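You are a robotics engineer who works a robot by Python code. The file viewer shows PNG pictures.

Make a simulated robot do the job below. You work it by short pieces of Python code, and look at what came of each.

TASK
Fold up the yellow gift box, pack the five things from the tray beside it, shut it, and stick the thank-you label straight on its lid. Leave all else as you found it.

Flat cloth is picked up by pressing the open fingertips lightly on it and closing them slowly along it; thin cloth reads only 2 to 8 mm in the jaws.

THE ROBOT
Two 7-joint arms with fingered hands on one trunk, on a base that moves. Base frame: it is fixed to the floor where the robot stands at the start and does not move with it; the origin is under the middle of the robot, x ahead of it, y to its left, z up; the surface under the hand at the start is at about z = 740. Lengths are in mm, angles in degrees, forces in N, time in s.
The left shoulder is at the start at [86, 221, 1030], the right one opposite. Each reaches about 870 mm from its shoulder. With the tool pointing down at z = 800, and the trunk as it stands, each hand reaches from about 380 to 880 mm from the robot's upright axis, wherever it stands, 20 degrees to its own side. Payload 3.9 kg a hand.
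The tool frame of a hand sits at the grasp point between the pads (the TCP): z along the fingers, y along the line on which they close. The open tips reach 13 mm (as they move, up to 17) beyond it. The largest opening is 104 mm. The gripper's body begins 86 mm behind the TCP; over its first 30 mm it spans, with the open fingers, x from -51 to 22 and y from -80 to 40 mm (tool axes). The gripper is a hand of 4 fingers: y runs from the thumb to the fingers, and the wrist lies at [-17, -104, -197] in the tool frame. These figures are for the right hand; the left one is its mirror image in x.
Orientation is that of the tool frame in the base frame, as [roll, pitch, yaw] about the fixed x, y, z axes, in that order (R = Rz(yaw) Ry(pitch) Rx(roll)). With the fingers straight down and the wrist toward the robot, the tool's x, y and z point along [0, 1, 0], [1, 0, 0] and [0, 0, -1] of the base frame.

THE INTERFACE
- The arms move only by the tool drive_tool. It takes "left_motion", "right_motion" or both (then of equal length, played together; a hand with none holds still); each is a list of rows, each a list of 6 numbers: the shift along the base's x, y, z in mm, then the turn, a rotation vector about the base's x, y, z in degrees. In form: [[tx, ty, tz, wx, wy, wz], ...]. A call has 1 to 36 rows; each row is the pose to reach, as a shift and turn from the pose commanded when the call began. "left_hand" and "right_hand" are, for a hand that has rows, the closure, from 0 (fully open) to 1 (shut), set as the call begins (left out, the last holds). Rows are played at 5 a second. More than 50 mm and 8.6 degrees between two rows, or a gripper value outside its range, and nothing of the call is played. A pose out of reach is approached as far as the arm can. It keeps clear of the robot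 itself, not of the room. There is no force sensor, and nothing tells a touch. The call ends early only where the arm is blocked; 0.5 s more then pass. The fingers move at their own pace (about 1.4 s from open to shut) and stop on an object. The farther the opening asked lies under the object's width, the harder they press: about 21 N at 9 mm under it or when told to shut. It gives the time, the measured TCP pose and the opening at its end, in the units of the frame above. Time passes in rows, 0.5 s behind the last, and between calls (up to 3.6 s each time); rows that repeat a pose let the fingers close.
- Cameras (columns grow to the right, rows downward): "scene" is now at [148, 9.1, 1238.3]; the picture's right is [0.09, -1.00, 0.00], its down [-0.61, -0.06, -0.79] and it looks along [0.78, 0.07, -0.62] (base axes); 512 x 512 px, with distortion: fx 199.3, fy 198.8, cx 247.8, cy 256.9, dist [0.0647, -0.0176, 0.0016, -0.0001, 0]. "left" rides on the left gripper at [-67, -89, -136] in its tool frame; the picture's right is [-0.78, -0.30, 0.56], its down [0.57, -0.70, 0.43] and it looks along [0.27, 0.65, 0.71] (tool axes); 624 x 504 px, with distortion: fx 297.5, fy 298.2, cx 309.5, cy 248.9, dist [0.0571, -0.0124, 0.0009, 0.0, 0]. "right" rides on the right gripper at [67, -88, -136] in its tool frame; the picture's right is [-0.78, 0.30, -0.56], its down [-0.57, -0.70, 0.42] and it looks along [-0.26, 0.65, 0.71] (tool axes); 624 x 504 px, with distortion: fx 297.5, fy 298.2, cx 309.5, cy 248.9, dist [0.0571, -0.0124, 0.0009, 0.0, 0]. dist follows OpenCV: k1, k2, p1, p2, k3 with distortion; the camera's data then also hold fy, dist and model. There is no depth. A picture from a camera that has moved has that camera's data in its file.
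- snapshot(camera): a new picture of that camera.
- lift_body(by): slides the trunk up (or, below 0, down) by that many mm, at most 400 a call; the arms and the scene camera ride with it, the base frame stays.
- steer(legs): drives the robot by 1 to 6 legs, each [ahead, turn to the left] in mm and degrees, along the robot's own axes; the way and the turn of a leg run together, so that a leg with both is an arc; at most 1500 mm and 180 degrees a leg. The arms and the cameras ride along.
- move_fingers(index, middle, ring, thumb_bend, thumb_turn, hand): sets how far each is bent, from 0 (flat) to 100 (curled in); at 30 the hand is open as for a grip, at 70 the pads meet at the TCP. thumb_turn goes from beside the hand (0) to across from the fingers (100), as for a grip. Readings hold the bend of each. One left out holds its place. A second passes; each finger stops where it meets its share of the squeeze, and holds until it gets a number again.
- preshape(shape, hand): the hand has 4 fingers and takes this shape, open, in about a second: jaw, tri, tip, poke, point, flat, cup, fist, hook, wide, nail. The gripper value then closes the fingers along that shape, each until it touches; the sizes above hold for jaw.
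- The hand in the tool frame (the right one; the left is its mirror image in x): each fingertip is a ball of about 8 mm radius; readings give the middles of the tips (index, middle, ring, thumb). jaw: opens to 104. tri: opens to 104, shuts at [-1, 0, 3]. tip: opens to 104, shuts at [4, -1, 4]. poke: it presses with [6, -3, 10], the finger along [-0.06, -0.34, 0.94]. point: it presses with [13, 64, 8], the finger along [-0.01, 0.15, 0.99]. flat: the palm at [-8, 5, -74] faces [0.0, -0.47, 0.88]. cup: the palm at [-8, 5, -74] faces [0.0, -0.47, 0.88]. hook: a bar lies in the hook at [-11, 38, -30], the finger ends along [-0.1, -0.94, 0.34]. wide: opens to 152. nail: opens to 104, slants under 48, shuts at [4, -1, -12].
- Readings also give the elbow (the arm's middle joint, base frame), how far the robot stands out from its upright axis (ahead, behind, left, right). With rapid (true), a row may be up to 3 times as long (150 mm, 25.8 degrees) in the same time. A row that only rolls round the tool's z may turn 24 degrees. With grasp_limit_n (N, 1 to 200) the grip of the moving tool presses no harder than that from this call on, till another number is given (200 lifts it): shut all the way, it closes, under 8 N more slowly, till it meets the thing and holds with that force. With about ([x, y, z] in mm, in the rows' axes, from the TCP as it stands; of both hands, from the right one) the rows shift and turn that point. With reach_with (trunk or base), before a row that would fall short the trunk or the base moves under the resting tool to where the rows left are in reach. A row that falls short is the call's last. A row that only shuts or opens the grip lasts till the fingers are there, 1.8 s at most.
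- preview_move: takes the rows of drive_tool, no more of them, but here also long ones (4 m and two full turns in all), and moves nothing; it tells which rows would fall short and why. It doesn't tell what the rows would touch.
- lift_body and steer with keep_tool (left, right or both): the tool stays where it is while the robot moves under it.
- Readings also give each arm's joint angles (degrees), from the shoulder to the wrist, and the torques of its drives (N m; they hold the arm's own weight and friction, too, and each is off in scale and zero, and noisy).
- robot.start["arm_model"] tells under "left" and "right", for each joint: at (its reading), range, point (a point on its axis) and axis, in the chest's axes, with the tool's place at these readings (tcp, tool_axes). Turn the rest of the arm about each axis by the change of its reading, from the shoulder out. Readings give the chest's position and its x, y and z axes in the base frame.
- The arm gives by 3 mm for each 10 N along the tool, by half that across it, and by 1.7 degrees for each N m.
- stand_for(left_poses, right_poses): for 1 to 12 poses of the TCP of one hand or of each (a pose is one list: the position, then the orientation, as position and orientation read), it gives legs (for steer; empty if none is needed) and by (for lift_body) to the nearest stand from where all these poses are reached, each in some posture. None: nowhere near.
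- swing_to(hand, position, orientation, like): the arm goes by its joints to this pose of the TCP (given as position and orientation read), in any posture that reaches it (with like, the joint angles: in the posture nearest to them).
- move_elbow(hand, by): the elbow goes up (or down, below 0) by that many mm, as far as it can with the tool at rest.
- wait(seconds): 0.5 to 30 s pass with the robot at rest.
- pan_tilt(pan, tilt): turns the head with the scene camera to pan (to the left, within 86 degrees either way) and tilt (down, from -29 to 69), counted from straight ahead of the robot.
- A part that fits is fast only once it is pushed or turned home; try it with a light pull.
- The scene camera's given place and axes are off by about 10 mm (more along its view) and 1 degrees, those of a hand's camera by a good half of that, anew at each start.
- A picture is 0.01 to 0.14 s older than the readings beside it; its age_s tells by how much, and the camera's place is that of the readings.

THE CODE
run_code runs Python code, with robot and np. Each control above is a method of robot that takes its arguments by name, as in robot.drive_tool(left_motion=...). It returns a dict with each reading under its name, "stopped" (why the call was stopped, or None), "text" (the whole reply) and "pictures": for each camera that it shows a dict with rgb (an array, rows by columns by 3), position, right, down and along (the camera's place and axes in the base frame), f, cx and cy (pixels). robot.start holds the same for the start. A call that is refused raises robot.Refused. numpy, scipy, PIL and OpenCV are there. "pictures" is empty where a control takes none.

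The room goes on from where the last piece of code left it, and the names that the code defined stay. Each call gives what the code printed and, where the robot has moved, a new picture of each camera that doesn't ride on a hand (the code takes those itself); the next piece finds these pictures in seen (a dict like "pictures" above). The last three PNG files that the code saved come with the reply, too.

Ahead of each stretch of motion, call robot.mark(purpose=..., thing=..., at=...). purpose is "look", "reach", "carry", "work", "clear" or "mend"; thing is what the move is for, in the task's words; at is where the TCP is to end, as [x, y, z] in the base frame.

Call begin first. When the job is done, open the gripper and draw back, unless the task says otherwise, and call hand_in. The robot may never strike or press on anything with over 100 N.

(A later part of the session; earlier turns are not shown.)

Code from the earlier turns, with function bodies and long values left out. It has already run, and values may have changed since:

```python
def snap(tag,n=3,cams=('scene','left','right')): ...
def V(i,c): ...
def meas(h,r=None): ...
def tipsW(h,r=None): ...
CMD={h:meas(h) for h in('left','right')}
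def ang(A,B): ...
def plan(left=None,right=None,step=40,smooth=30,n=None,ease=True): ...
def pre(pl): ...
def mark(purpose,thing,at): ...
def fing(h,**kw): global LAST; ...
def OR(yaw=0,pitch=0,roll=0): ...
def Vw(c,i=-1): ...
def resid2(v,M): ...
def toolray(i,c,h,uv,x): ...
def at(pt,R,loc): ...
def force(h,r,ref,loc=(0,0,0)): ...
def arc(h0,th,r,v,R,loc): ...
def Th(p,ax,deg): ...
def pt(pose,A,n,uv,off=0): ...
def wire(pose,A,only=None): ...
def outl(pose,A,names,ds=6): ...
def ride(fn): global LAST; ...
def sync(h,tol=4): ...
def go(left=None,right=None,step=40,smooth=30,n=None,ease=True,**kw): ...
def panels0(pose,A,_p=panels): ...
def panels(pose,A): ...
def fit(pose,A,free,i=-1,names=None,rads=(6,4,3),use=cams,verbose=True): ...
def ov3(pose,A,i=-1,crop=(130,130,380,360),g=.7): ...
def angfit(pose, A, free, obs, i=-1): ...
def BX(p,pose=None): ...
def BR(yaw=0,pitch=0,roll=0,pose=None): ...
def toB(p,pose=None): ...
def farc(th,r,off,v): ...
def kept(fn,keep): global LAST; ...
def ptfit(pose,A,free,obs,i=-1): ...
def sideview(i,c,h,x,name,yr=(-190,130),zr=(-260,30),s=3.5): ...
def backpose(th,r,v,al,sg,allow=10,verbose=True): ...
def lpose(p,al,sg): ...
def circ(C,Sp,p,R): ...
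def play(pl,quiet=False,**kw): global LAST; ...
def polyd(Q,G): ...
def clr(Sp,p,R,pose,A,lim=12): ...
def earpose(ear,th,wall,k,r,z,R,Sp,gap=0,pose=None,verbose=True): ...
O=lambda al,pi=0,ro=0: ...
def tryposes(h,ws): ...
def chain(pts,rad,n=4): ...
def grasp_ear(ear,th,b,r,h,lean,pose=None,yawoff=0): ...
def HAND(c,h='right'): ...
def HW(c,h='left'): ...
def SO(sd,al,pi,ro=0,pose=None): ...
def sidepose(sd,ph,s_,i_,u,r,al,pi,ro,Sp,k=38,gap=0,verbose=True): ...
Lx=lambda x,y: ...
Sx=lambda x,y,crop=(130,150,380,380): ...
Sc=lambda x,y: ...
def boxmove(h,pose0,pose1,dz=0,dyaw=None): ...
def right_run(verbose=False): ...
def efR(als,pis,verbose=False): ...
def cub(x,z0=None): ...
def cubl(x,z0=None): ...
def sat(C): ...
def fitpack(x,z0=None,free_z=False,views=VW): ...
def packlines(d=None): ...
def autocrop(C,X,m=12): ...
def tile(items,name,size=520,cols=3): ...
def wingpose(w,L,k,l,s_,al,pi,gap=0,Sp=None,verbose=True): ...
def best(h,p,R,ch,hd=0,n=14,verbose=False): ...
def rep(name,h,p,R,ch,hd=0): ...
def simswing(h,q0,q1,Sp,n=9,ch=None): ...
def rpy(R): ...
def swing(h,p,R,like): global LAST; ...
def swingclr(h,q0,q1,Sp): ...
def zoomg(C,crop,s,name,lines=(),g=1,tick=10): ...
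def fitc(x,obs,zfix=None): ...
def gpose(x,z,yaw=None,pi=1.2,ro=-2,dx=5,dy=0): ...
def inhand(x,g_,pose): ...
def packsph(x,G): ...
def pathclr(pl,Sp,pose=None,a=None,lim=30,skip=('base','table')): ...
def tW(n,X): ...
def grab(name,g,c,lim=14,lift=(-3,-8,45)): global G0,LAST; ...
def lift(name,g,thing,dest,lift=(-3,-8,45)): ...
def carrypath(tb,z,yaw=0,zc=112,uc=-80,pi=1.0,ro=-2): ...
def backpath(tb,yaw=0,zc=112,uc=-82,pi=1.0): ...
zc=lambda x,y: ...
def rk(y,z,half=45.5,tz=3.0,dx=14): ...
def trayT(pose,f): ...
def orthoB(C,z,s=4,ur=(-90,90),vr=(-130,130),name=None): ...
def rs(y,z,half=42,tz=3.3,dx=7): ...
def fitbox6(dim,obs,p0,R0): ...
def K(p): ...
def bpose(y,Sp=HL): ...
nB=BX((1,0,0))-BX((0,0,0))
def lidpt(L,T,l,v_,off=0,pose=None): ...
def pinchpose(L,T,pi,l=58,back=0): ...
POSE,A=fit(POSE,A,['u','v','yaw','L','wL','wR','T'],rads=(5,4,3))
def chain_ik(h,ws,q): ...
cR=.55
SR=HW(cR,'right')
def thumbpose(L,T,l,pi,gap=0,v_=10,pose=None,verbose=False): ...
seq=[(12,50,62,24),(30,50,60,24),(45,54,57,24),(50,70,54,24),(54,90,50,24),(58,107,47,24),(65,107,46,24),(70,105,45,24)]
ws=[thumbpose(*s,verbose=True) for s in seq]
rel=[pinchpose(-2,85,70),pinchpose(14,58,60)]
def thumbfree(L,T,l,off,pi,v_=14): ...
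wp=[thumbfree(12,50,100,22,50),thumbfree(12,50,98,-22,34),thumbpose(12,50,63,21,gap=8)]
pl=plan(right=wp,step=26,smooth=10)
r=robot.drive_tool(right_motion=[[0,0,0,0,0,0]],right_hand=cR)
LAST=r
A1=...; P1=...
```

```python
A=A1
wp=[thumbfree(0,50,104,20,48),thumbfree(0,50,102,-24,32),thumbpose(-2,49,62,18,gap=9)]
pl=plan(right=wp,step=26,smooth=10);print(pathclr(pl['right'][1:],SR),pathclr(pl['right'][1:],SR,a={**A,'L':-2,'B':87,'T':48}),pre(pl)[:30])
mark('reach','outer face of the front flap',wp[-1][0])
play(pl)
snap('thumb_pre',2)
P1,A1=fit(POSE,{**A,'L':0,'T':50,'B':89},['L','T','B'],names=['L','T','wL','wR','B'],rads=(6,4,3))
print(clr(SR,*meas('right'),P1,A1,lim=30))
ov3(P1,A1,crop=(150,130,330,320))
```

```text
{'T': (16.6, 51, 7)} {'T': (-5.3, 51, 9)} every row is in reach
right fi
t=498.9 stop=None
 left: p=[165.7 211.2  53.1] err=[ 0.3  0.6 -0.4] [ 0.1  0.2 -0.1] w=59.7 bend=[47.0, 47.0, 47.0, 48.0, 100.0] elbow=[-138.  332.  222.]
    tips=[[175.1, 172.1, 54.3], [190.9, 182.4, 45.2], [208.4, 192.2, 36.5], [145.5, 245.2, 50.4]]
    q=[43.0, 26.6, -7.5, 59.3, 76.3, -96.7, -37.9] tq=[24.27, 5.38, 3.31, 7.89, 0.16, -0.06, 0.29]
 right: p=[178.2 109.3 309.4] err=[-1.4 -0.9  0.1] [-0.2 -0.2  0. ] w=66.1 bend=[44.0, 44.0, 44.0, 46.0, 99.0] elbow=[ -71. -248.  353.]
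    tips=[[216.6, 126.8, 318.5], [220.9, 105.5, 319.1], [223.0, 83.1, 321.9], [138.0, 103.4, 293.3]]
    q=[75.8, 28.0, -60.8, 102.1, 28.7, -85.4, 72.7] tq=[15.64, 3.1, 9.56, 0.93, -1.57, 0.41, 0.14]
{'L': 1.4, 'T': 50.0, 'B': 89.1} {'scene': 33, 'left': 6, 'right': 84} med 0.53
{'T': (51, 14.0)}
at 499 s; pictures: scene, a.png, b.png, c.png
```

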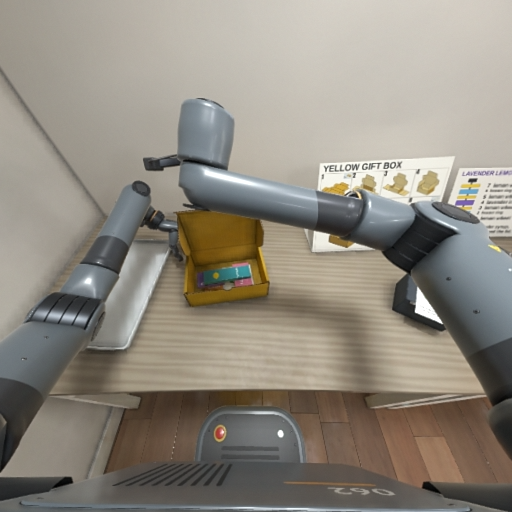

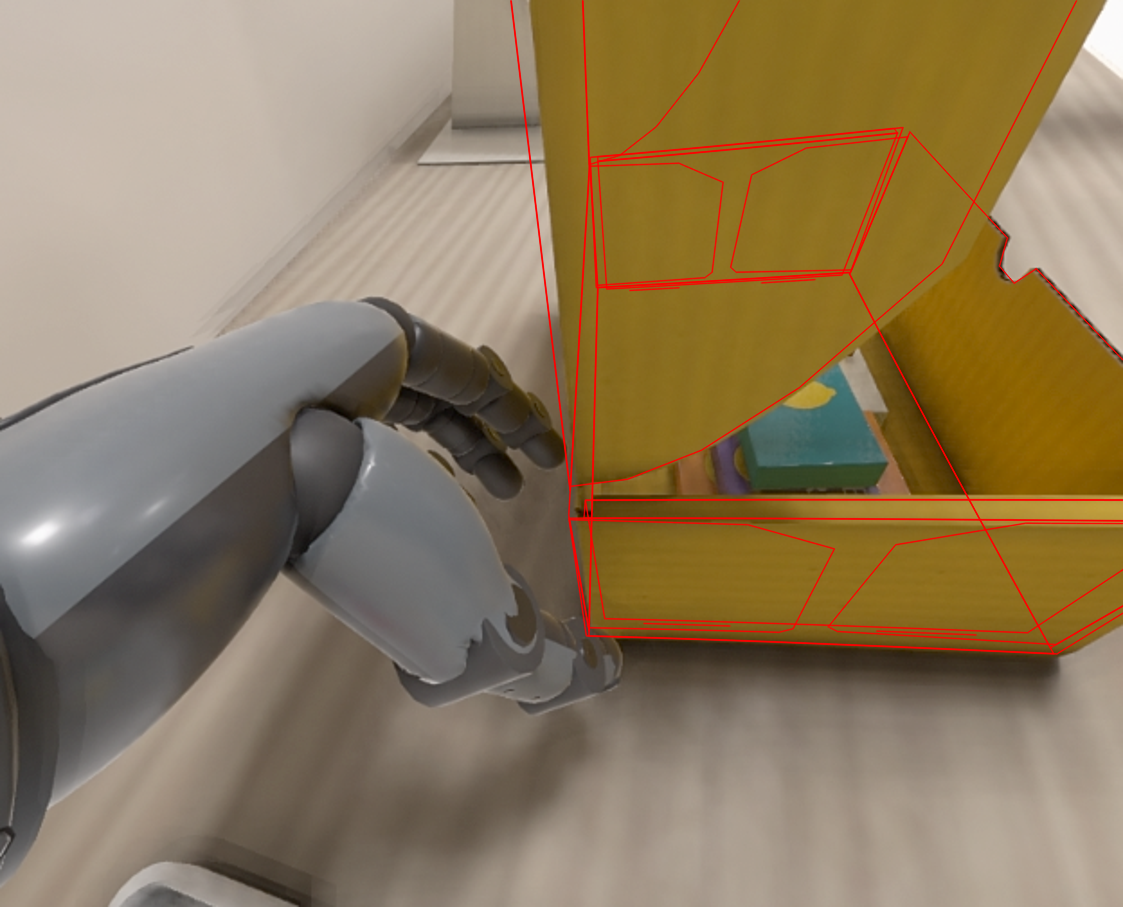

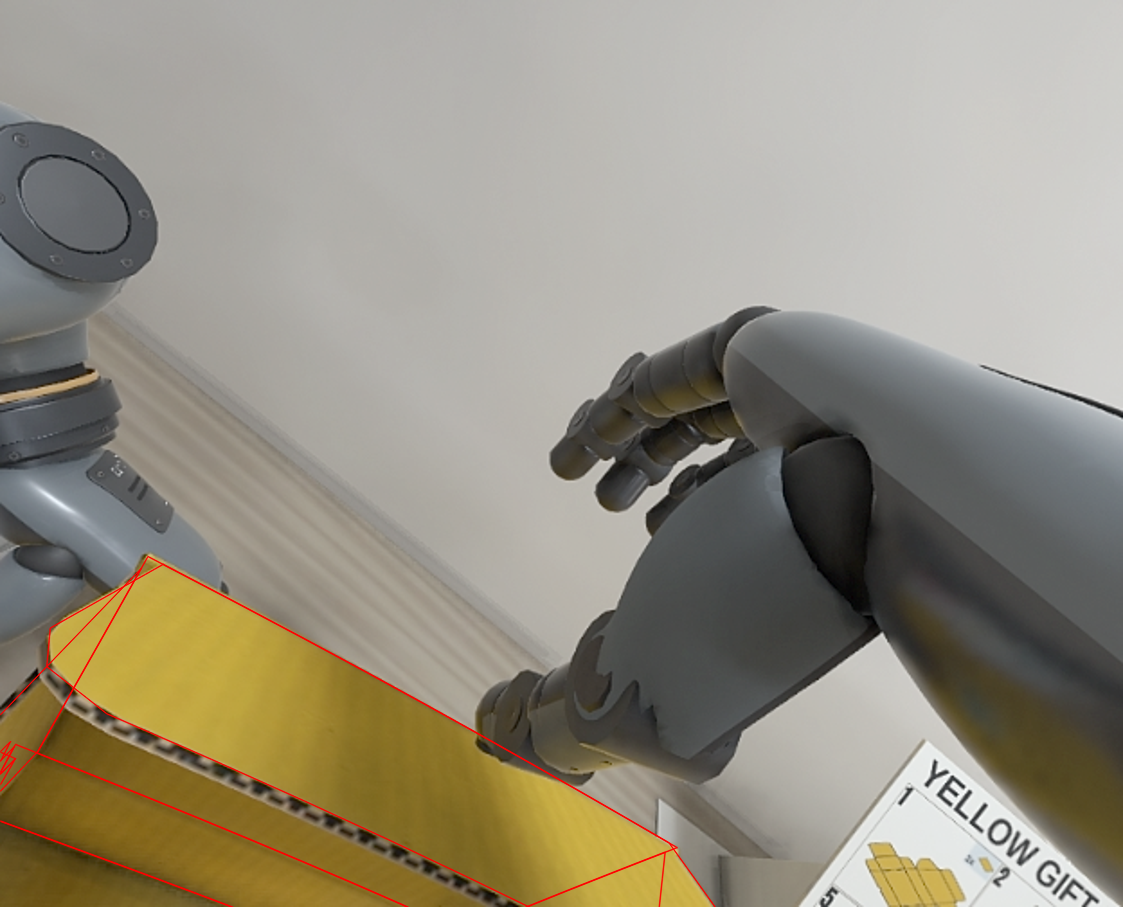

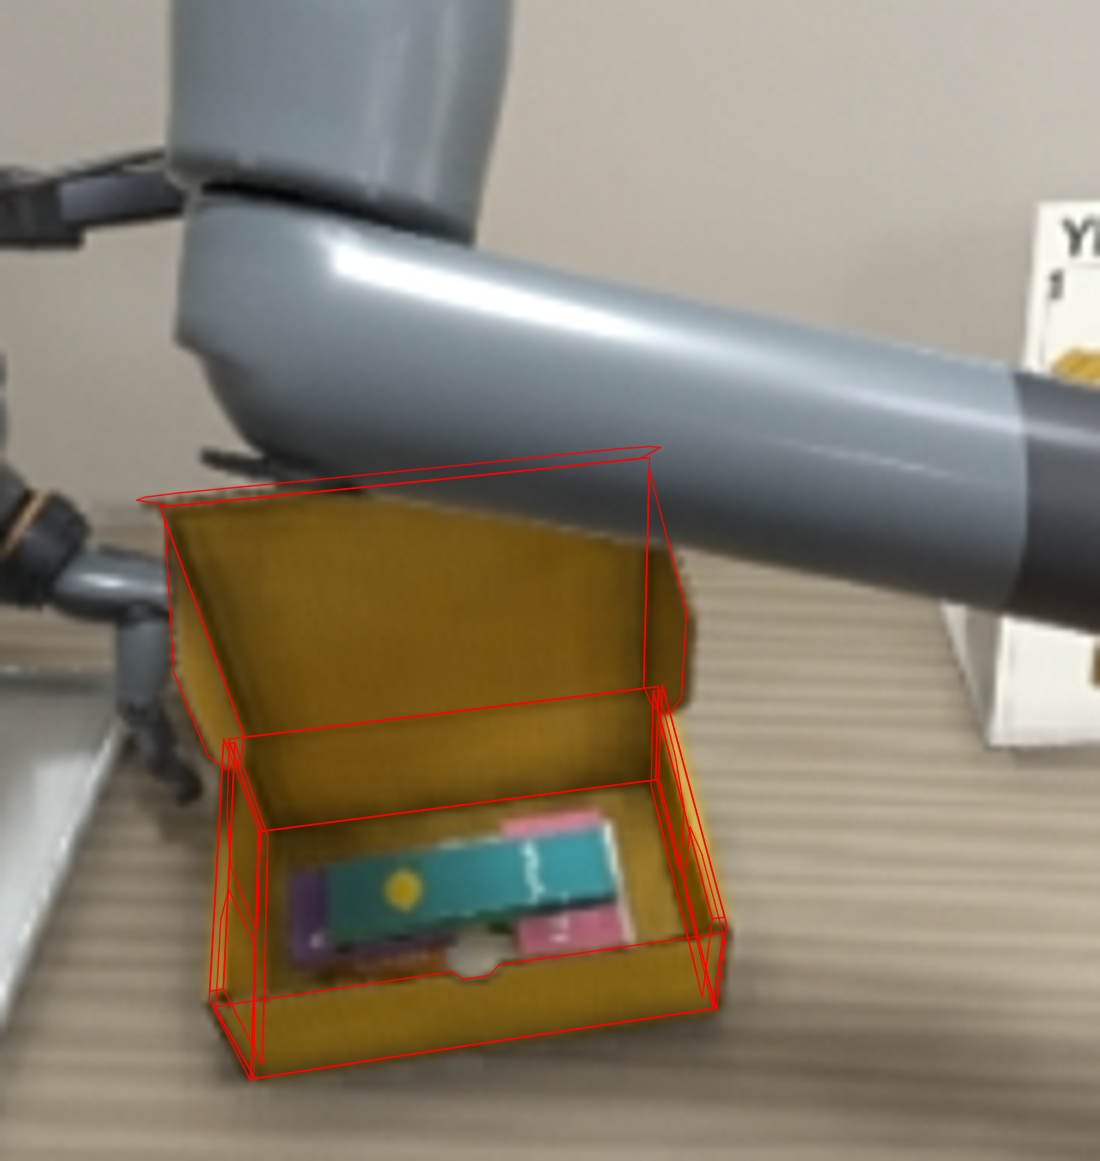

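```python
POSE,A=fit(POSE,{**A,'B':90,'L':1},['u','v','yaw','L','F'],rads=(4,3))
seq=[(2,50,61,18),(16,50,60,19),(31,51,59,20),(44,56,57,20)]
wp=[thumbpose(*s) for s in seq]
mark('work','shut the lid',thumbpose(65,107,46,20)[0])
go(right=wp,step=26,smooth=12)
snap('lid45',2)
P1,A1=fit(POSE,{**A,'L':43,'T':56},['L','T','B','u'],rads=(8,6,4,3))
print(clr(SR,*meas('right'),P1,A1,lim=30))
ov3(P1,A1,crop=(150,160,330,330))
```

```text
{'u': 93.1, 'v': 86.5, 'yaw': 9.5, 'L': 0.7, 'F': 87.9} {'scene': 328, 'left': 64, 'right': 35} med 0.37
t=500.8 stop=None
 left: p=[165.2 211.2  53.5] err=[-0.2  0.7 -0. ] [ 0.1  0.  -0. ] w=59.7 bend=[47.0, 47.0, 47.0, 48.0, 100.0] elbow=[-141.  332.  222.]
    tips=[[174.6, 172.2, 54.7], [190.4, 182.5, 45.7], [208.0, 192.3, 37.0], [144.9, 245.2, 50.7]]
    q=[43.0, 26.7, -7.5, 59.6, 76.4, -96.8, -37.7] tq=[23.47, 5.16, 3.16, 8.14, 0.14, 0.01, 0.32]
 right: p=[ 43.6  88.6 214.3] err=[-1.6 -0.   2.8] [ 0.3 -0.7  0. ] w=67.9 bend=[44.0, 42.0, 44.0, 44.0, 99.0] elbow=[ -99. -298.  293.]
    tips=[[81.9, 106.3, 225.1], [87.6, 85.3, 225.9], [88.1, 62.7, 228.3], [4.2, 82.4, 196.5]]
    q=[62.7, 34.2, -74.2, 128.5, 10.8, -95.3, 88.3] tq=[10.38, 1.28, 6.71, 2.06, -0.25, -0.21, 0.04]
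{'L': 32.2, 'T': 77.3, 'B': 94.6, 'u': 95.4} {'scene': 157, 'left': 119, 'right': 40} med 0.64
{'L': (25, 11.0), 'T': (51, 9.8)}
at 501 s; pictures: scene, a.png, b.png, c.png
```

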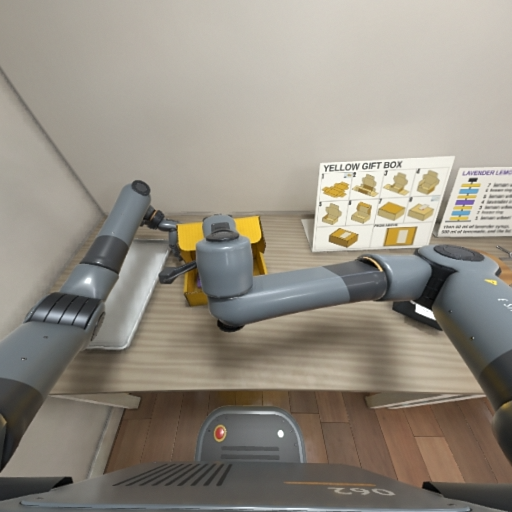

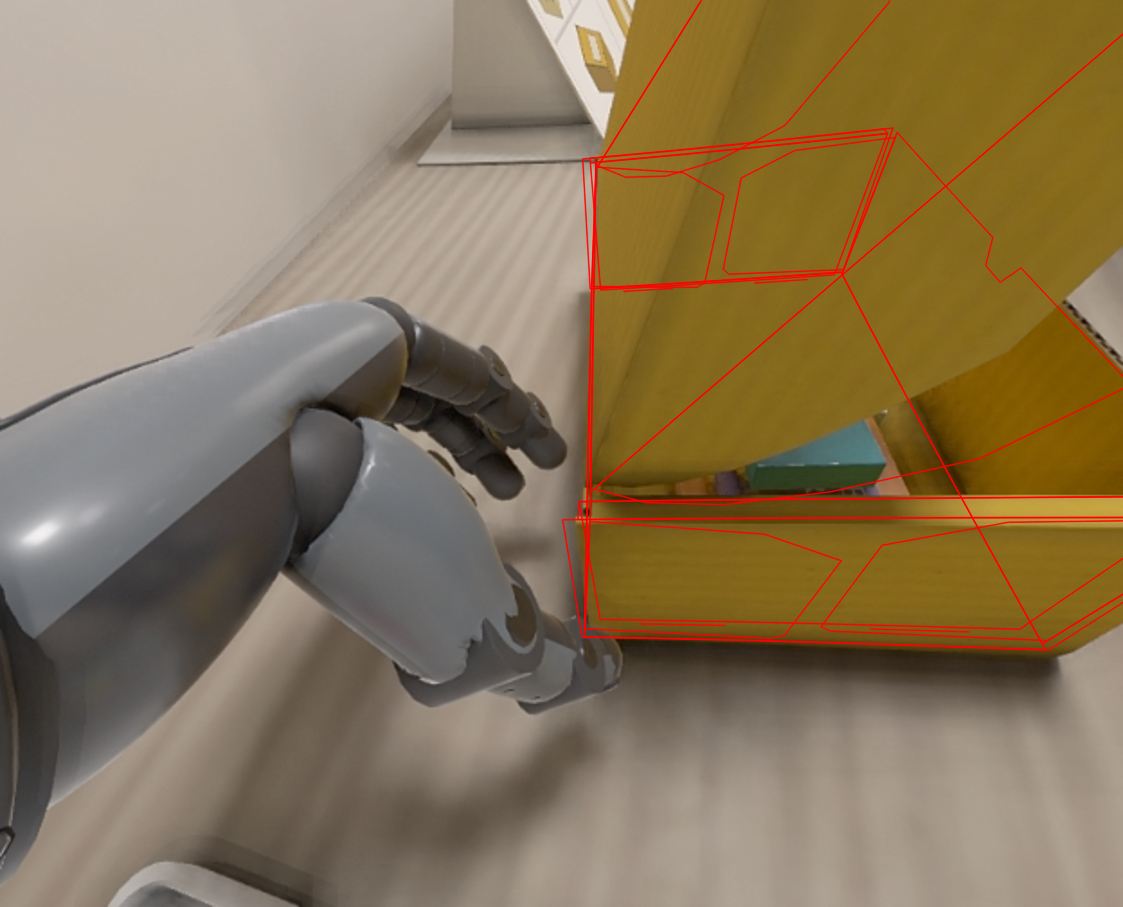

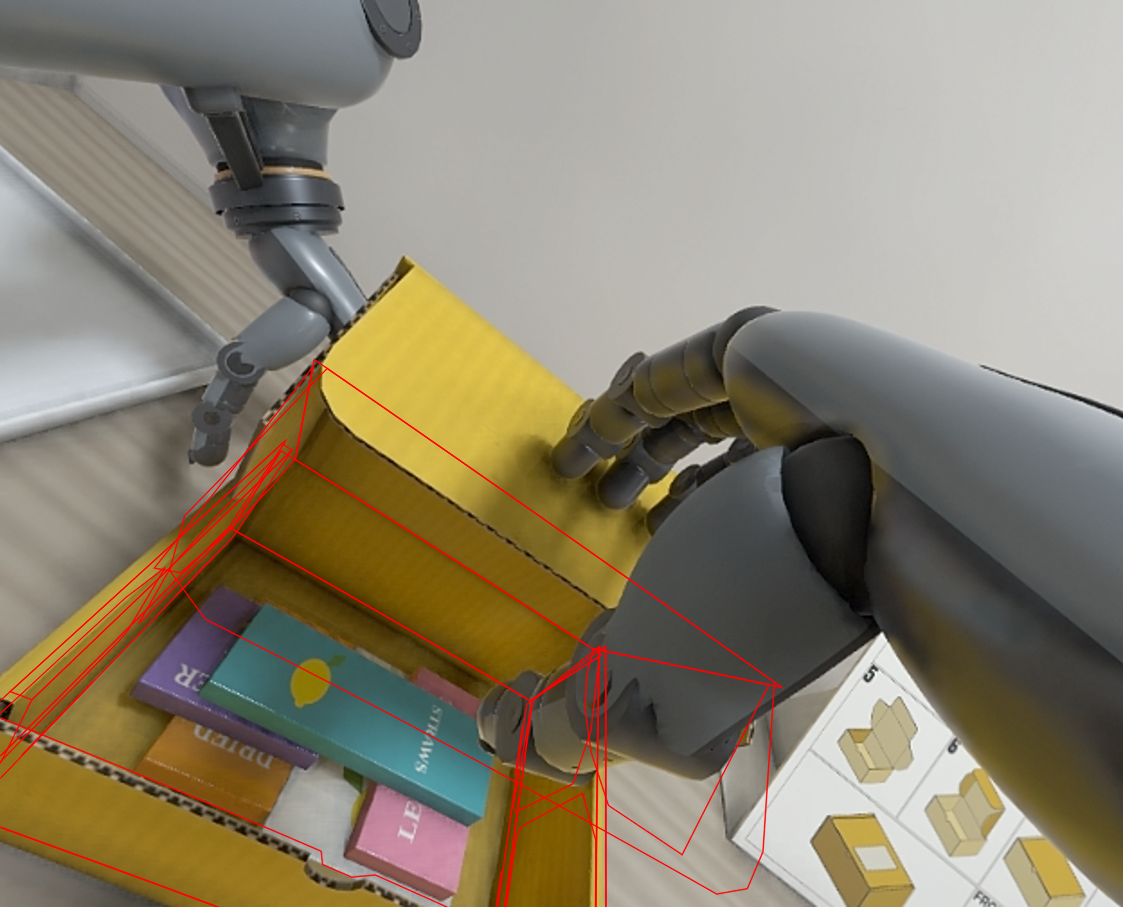

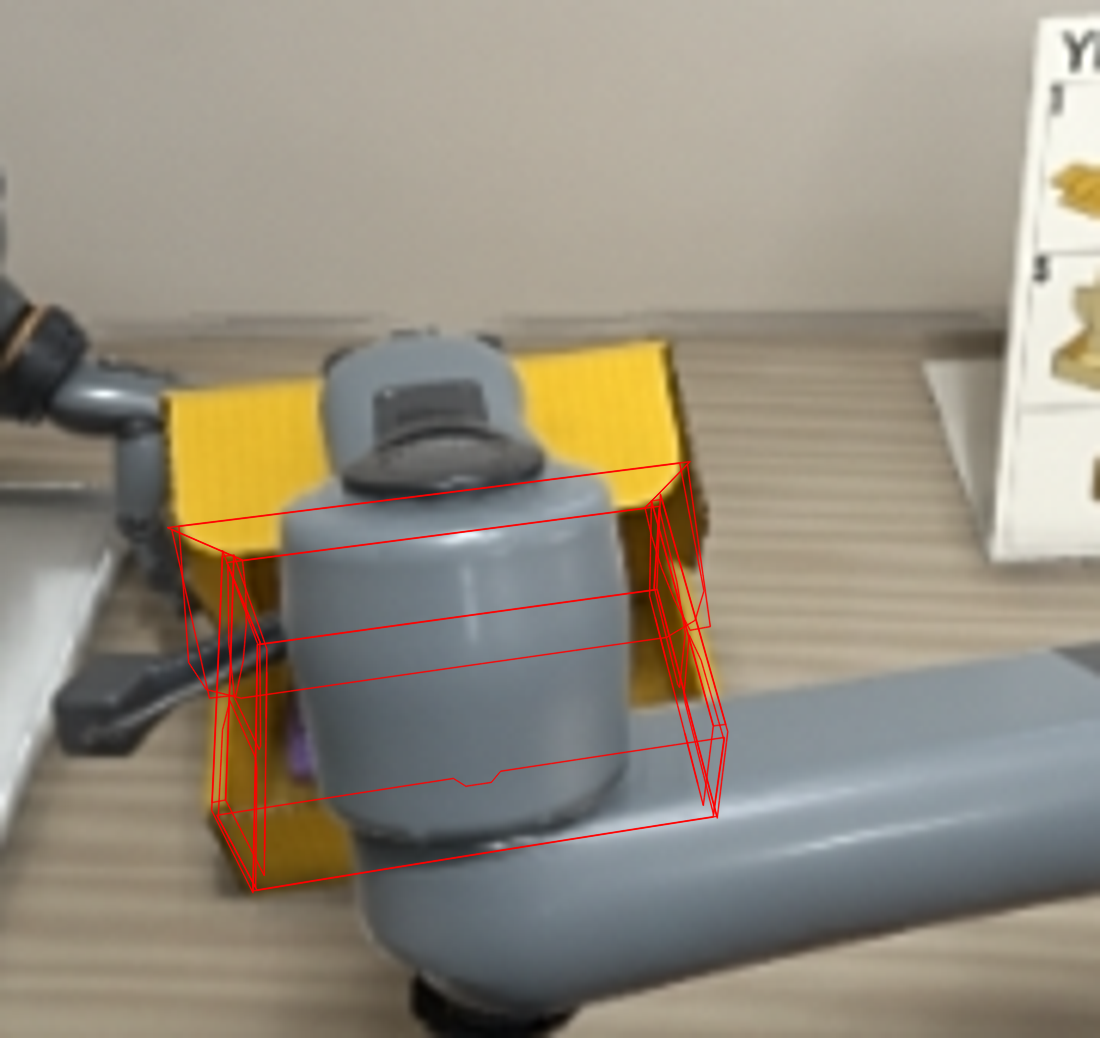

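```python
P1,A1=fit(POSE,{**A,'L':14,'T':92,'B':91},['L','T','B','wR','wL'],rads=(8,6,4,3))
print(clr(SR,*meas('right'),P1,A1,lim=30))
ov3(P1,A1,crop=(150,160,330,330))
zoomg(V(-1,'scene'),(235,205,285,290),12,'c.png',g=.7)
```

```text
{'L': 12.0, 'T': 98.1, 'B': 92.9, 'wR': 86.1, 'wL': 90.5} {'scene': 221, 'left': 127, 'right': 103} med 0.63
{'T': (25, -0.4)}
at 501 s; pictures: a.png, b.png, c.png
```

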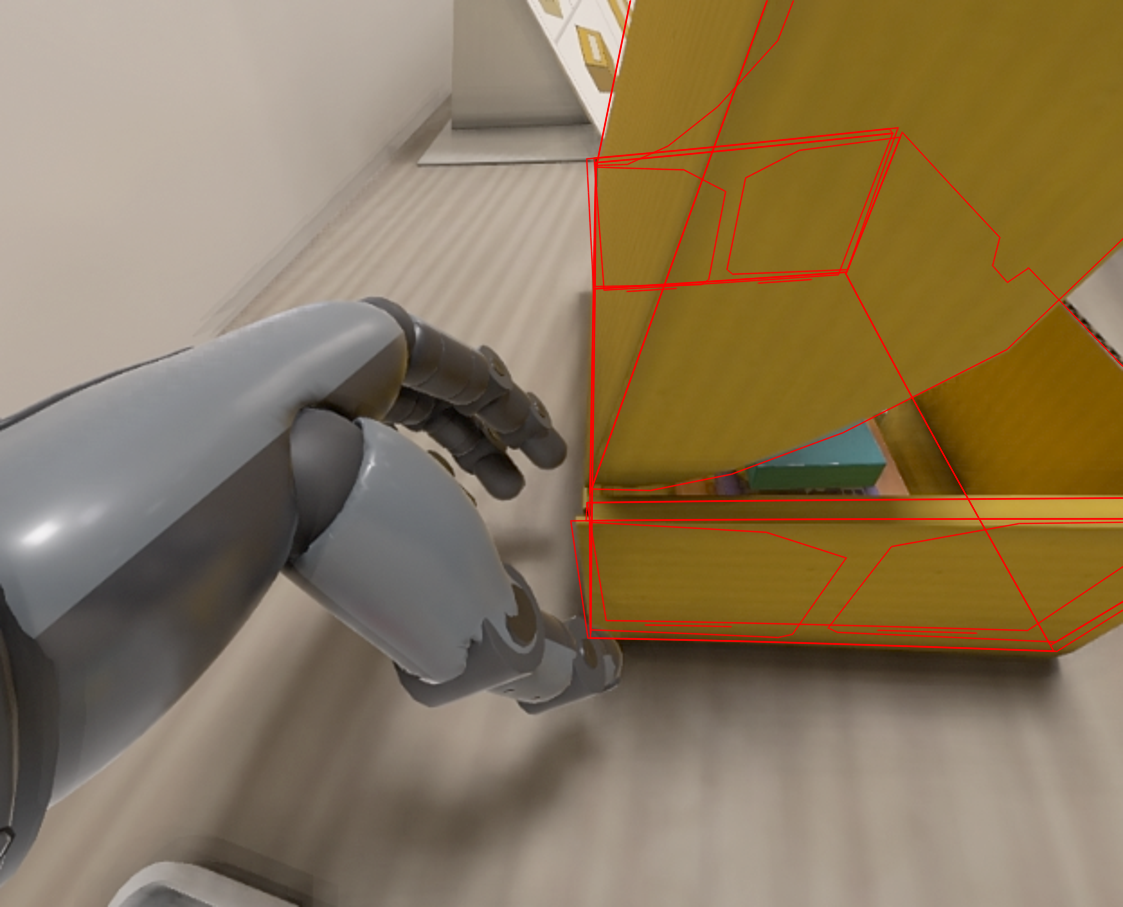

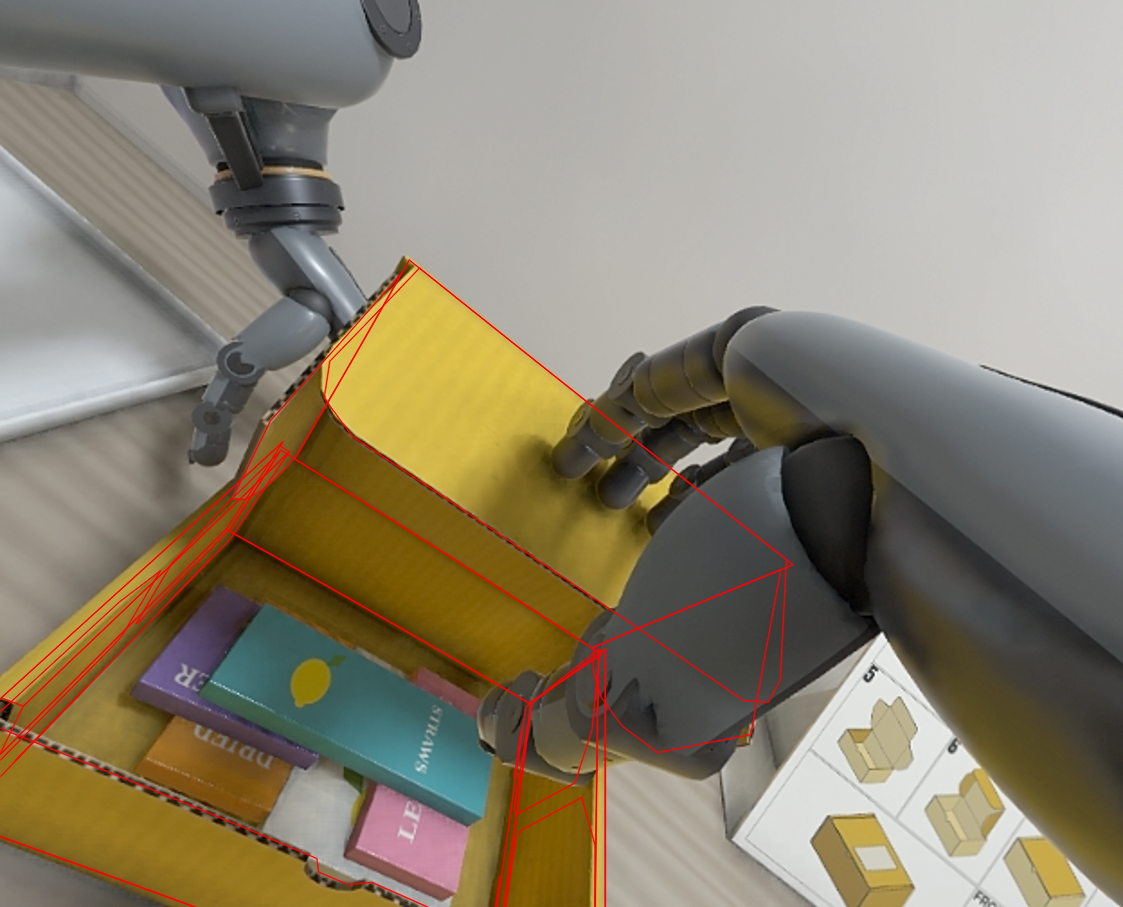

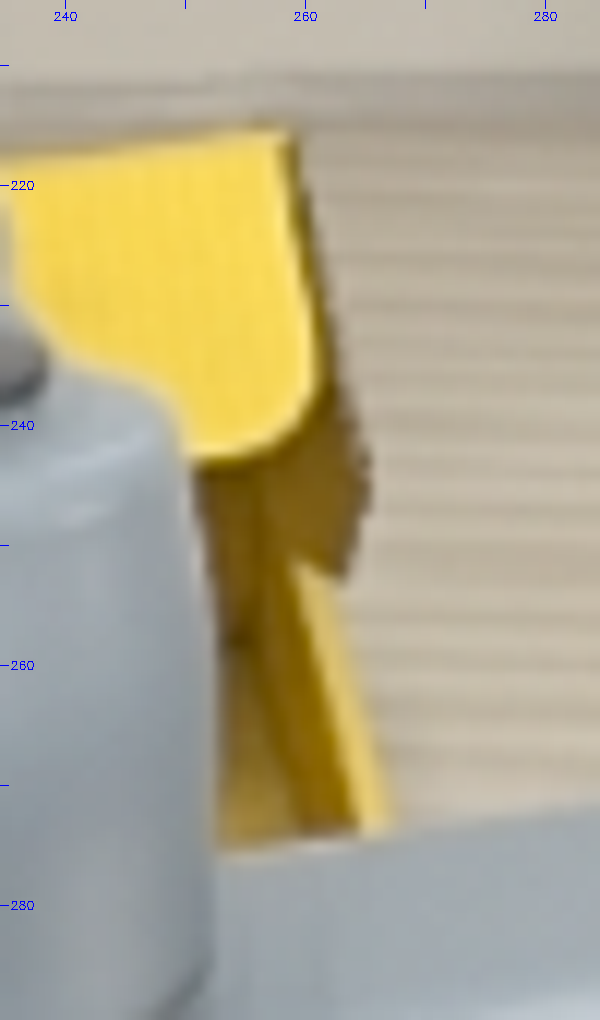

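```python
A=A1
def ontuck(k=None,pose=None,a=None):
    TT=panels(pose or POSE,a or A)[0]['T'];Q=(tipsW('right')-TT[:3,3])@TT[:3,:3];return np.c_[Q[:,0]-314,Q[:,1],Q[:,2]].round(1)
print(ontuck())
pm,Rm=meas('right');LOCM=(tipsW('right')[1]-pm)@Rm;print(LOCM.round(1),SR[25])
def fingpose(L,T,l,pi,press=2.5,v_=0,B=None,pose=None,verbose=False):
    a={**A,'L':L,'T':T,'B':B or A['B']};R=BR(0,pi,0,pose);c=pt(pose or POSE,a,'T',(314+l,v_),-(1.7+8.3-press));p=c-R@LOCM
    if verbose:print((L,T,l,pi),'tip',toB(c).round(),'edge',toB(pt(pose or POSE,a,'T',(389.5,0))).round(),clr(SR,p,R,pose or POSE,a,lim=25))
    return p,R
l0=ontuck()[1,0];v0=ontuck()[1,1]
print((fingpose(A['L'],A['T'],l0,20,v_=v0)[0]-CMD['right'][0]).round(1))
wp=[fingpose(16,99,l0,25,v_=v0,verbose=True),fingpose(21,100,l0-1,30,v_=v0,verbose=True)]
go(right=wp,n=3,smooth=4,ease=False)
snap('lid21',2)
P1,A1=fit(POSE,{**A,'L':19,'T':100},['L','T','B','wR','wL'],rads=(8,6,4,3));print(ontuck(a=A1))
ov3(P1,A1,crop=(150,160,330,330))
```

```text
[[ 42.4  21.4 -11.8]
 [ 40.2  -0.3 -11.6]
 [ 42.1 -22.7 -15.1]
 [127.8  10.7 -16.8]]
[-10.5  44.2   4.3] [-11.          42.2          6.70159763   8.        ]
[-0.2  0.2 -0.5]
(16, 99, np.float64(40.2), 25) tip [-14.  -0. 215.] edge [-41.   0. 192.] {'T': (25, -4.5)}
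(21, 100, np.float64(39.2), 30) tip [-24.  -0. 207.] edge [-50.   0. 181.] {'T': (25, -4.5)}
t=502.0 stop=None
 left: p=[165.2 210.9  53.6] err=[-0.1  0.4  0.1] [ 0.1  0.  -0. ] w=59.7 bend=[47.0, 47.0, 47.0, 48.0, 100.0] elbow=[-141.  332.  222.]
    tips=[[174.7, 171.8, 54.8], [190.5, 182.2, 45.8], [208.1, 192.0, 37.1], [145.0, 244.9, 50.8]]
    q=[43.0, 26.7, -7.5, 59.6, 76.4, -96.8, -37.6] tq=[23.66, 5.59, 3.27, 8.16, 0.13, 0.02, 0.3]
 right: p=[ 25.8  87.2 192.2] err=[-2.3  1.3  3.5] [ 0.1 -0.7  0. ] w=66.8 bend=[44.0, 44.0, 44.0, 44.0, 99.0] elbow=[-110. -305.  279.]
    tips=[[61.7, 104.6, 209.9], [64.7, 82.9, 210.4], [67.4, 60.8, 213.0], [-9.9, 81.6, 167.7]]
    q=[60.0, 34.8, -84.5, 129.7, -7.4, -95.6, 94.3] tq=[9.44, 1.11, 6.82, 2.65, -0.22, 0.08, 0.05]
{'L': 21.5, 'T': 96.9, 'B': 93.2, 'wR': 91.8, 'wL': 92.3} {'scene': 292, 'left': 133, 'right': 101} med 0.48
[[ 39.3  23.  -10. ]
 [ 39.6   1.1 -10.7]
 [ 39.1 -21.1 -13.5]
 [124.8  12.2 -13. ]]
at 502 s; pictures: scene, a.png, b.png, c.png
```

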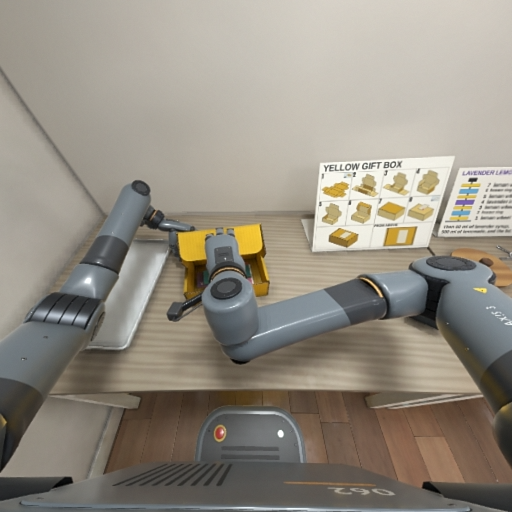

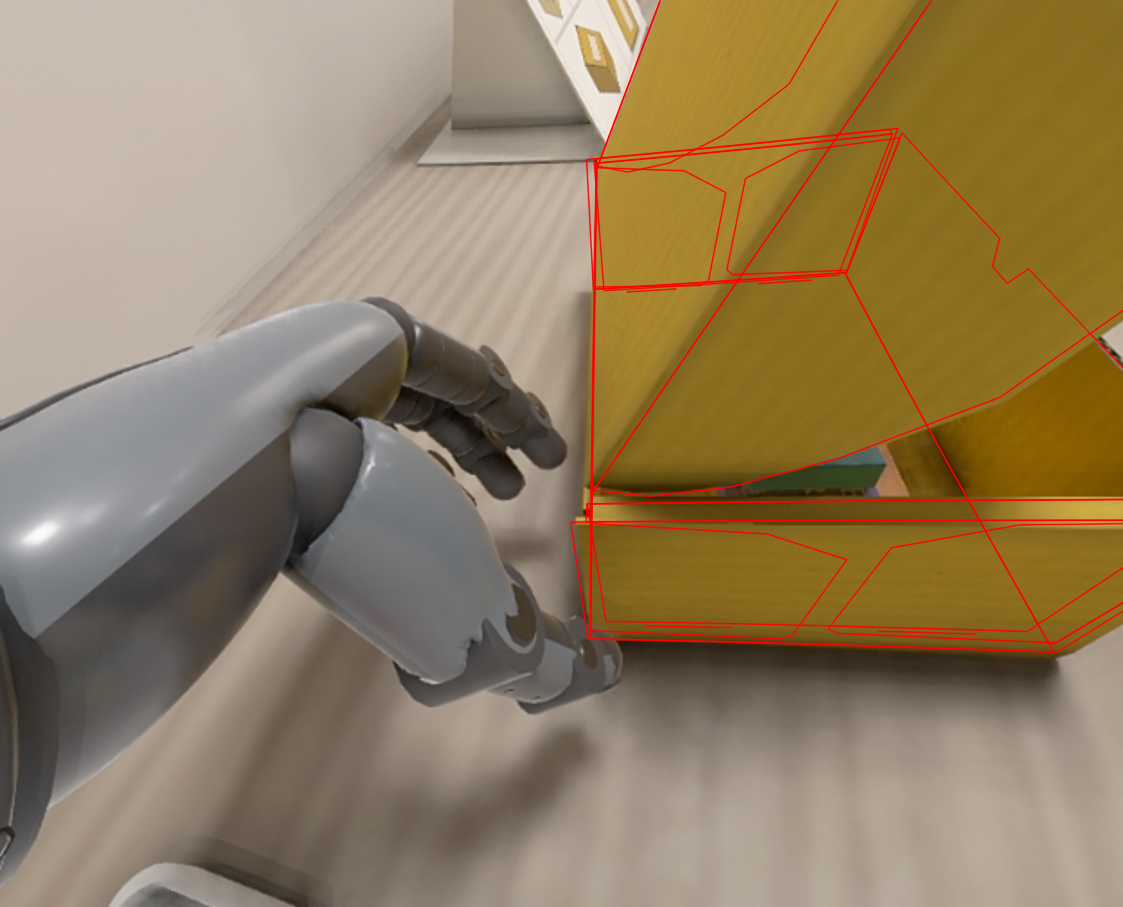

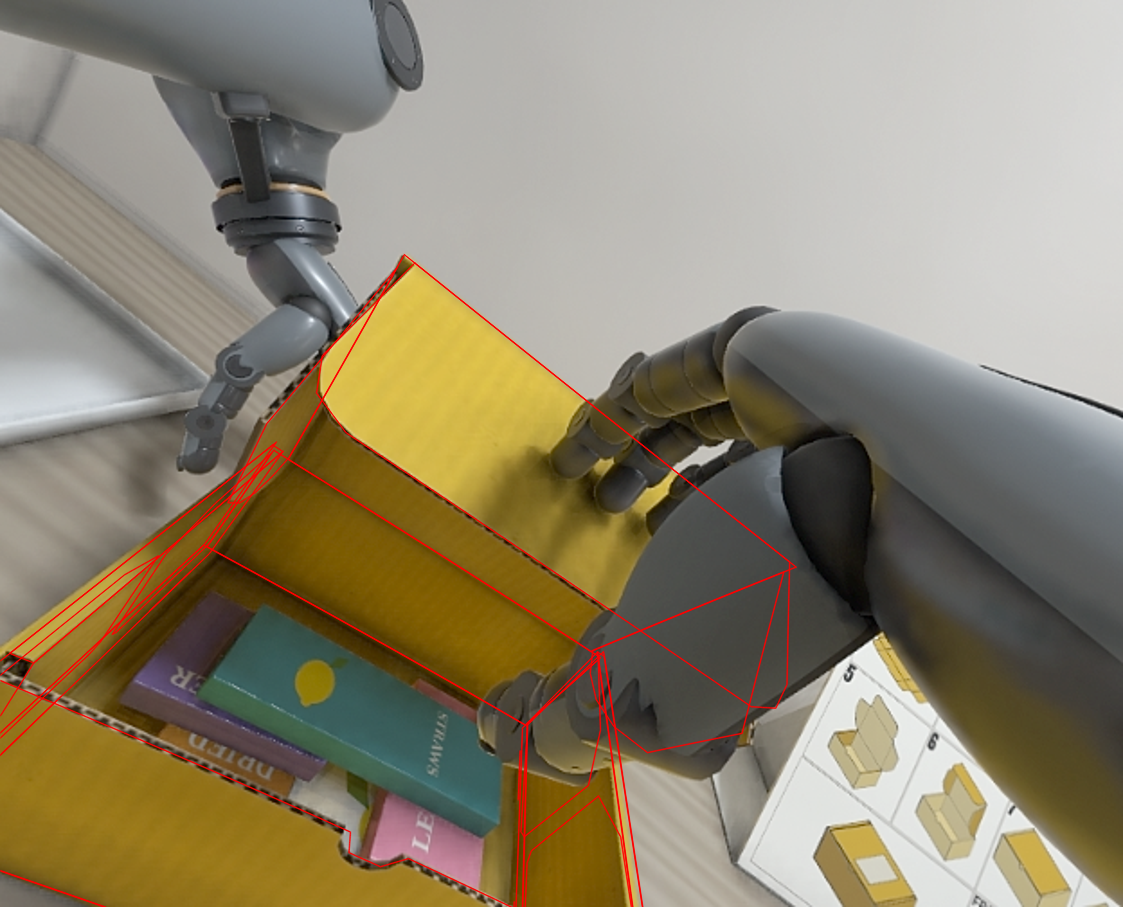

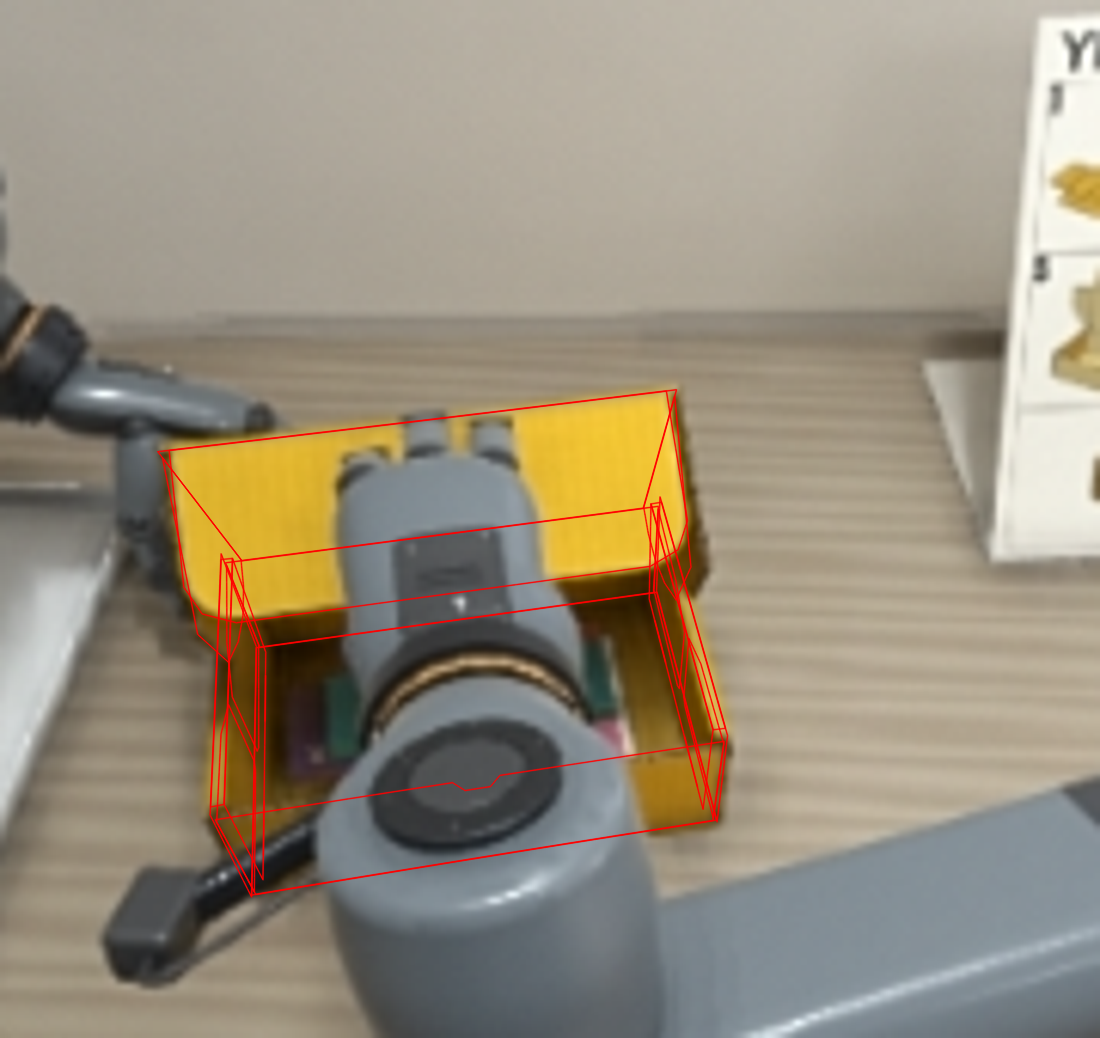

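```python
A={**A1,'wR':86.5,'wL':91}
wp=[fingpose(30,101,39,37,v_=1,B=92,press=4,verbose=True),fingpose(38,102,38.5,43,v_=1,B=91,press=4.5,verbose=True),fingpose(45,103,38,48,v_=1,B=90.5,press=5,verbose=True)]
pl_,Rl_=CMD['left']
go(right=wp,left=[(pl_-nB*4,Rl_)],n=6,smooth=6,ease=False)
snap('lid45b',2)
P1,A1=fit(POSE,{**A,'L':44,'T':100,'B':91},['L','T','B','u','yaw'],rads=(8,6,4,3));print(ontuck(pose=P1,a=A1))
ov3(P1,A1,crop=(150,160,330,330))
```

```text
(30, 101, 39, 37) tip [-38.   1. 190.] edge [-60.   0. 161.] {'T': (25, -5.9)}
(38, 102, 38.5, 43) tip [-47.   1. 175.] edge [-66.   0. 143.] {'T': (25, -6.3)}
(45, 103, 38, 48) tip [-55.   1. 160.] edge [-70.   0. 126.] {'F': (51, 24.0), 'T': (25, -6.7)}
t=503.9 stop=None
 left: p=[161.4 207.9  52.3] err=[ 0.  -2.  -1.2] [0.  0.1 0.1] w=59.7 bend=[47.0, 47.0, 47.0, 48.0, 100.0] elbow=[-142.  334.  218.]
    tips=[[170.9, 168.8, 53.5], [186.7, 179.2, 44.5], [204.2, 189.0, 35.7], [141.1, 241.8, 49.5]]
    q=[41.8, 26.7, -7.3, 61.5, 76.4, -96.9, -36.9] tq=[23.62, 5.58, 3.35, 8.1, 0.13, 0.0, 0.32]
 right: p=[  4.4  83.5 130. ] err=[-0.1  0.2 -0.3] [-0.2 -0.2  0. ] w=67.1 bend=[44.0, 45.0, 44.0, 44.0, 99.0] elbow=[-122. -298.  243.]
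    tips=[[33.2, 99.8, 158.3], [36.2, 77.7, 157.7], [38.1, 55.9, 161.0], [-22.4, 79.3, 95.8]]
    q=[55.9, 31.5, -102.8, 118.9, -37.2, -97.8, 107.9] tq=[9.78, 1.22, 7.57, 4.67, -1.15, -0.29, 0.1]
{'L': 50.7, 'T': 85.7, 'B': 92.7, 'u': 93.3, 'yaw': 8.6} {'scene': 285, 'left': 91, 'right': 73} med 0.41
[[ 18.1  22.1   3. ]
 [ 18.8  -0.2   3.1]
 [ 17.3 -22.   -0.1]
 [103.4  10.1   0.1]]
at 504 s; pictures: scene, a.png, b.png, c.png
```

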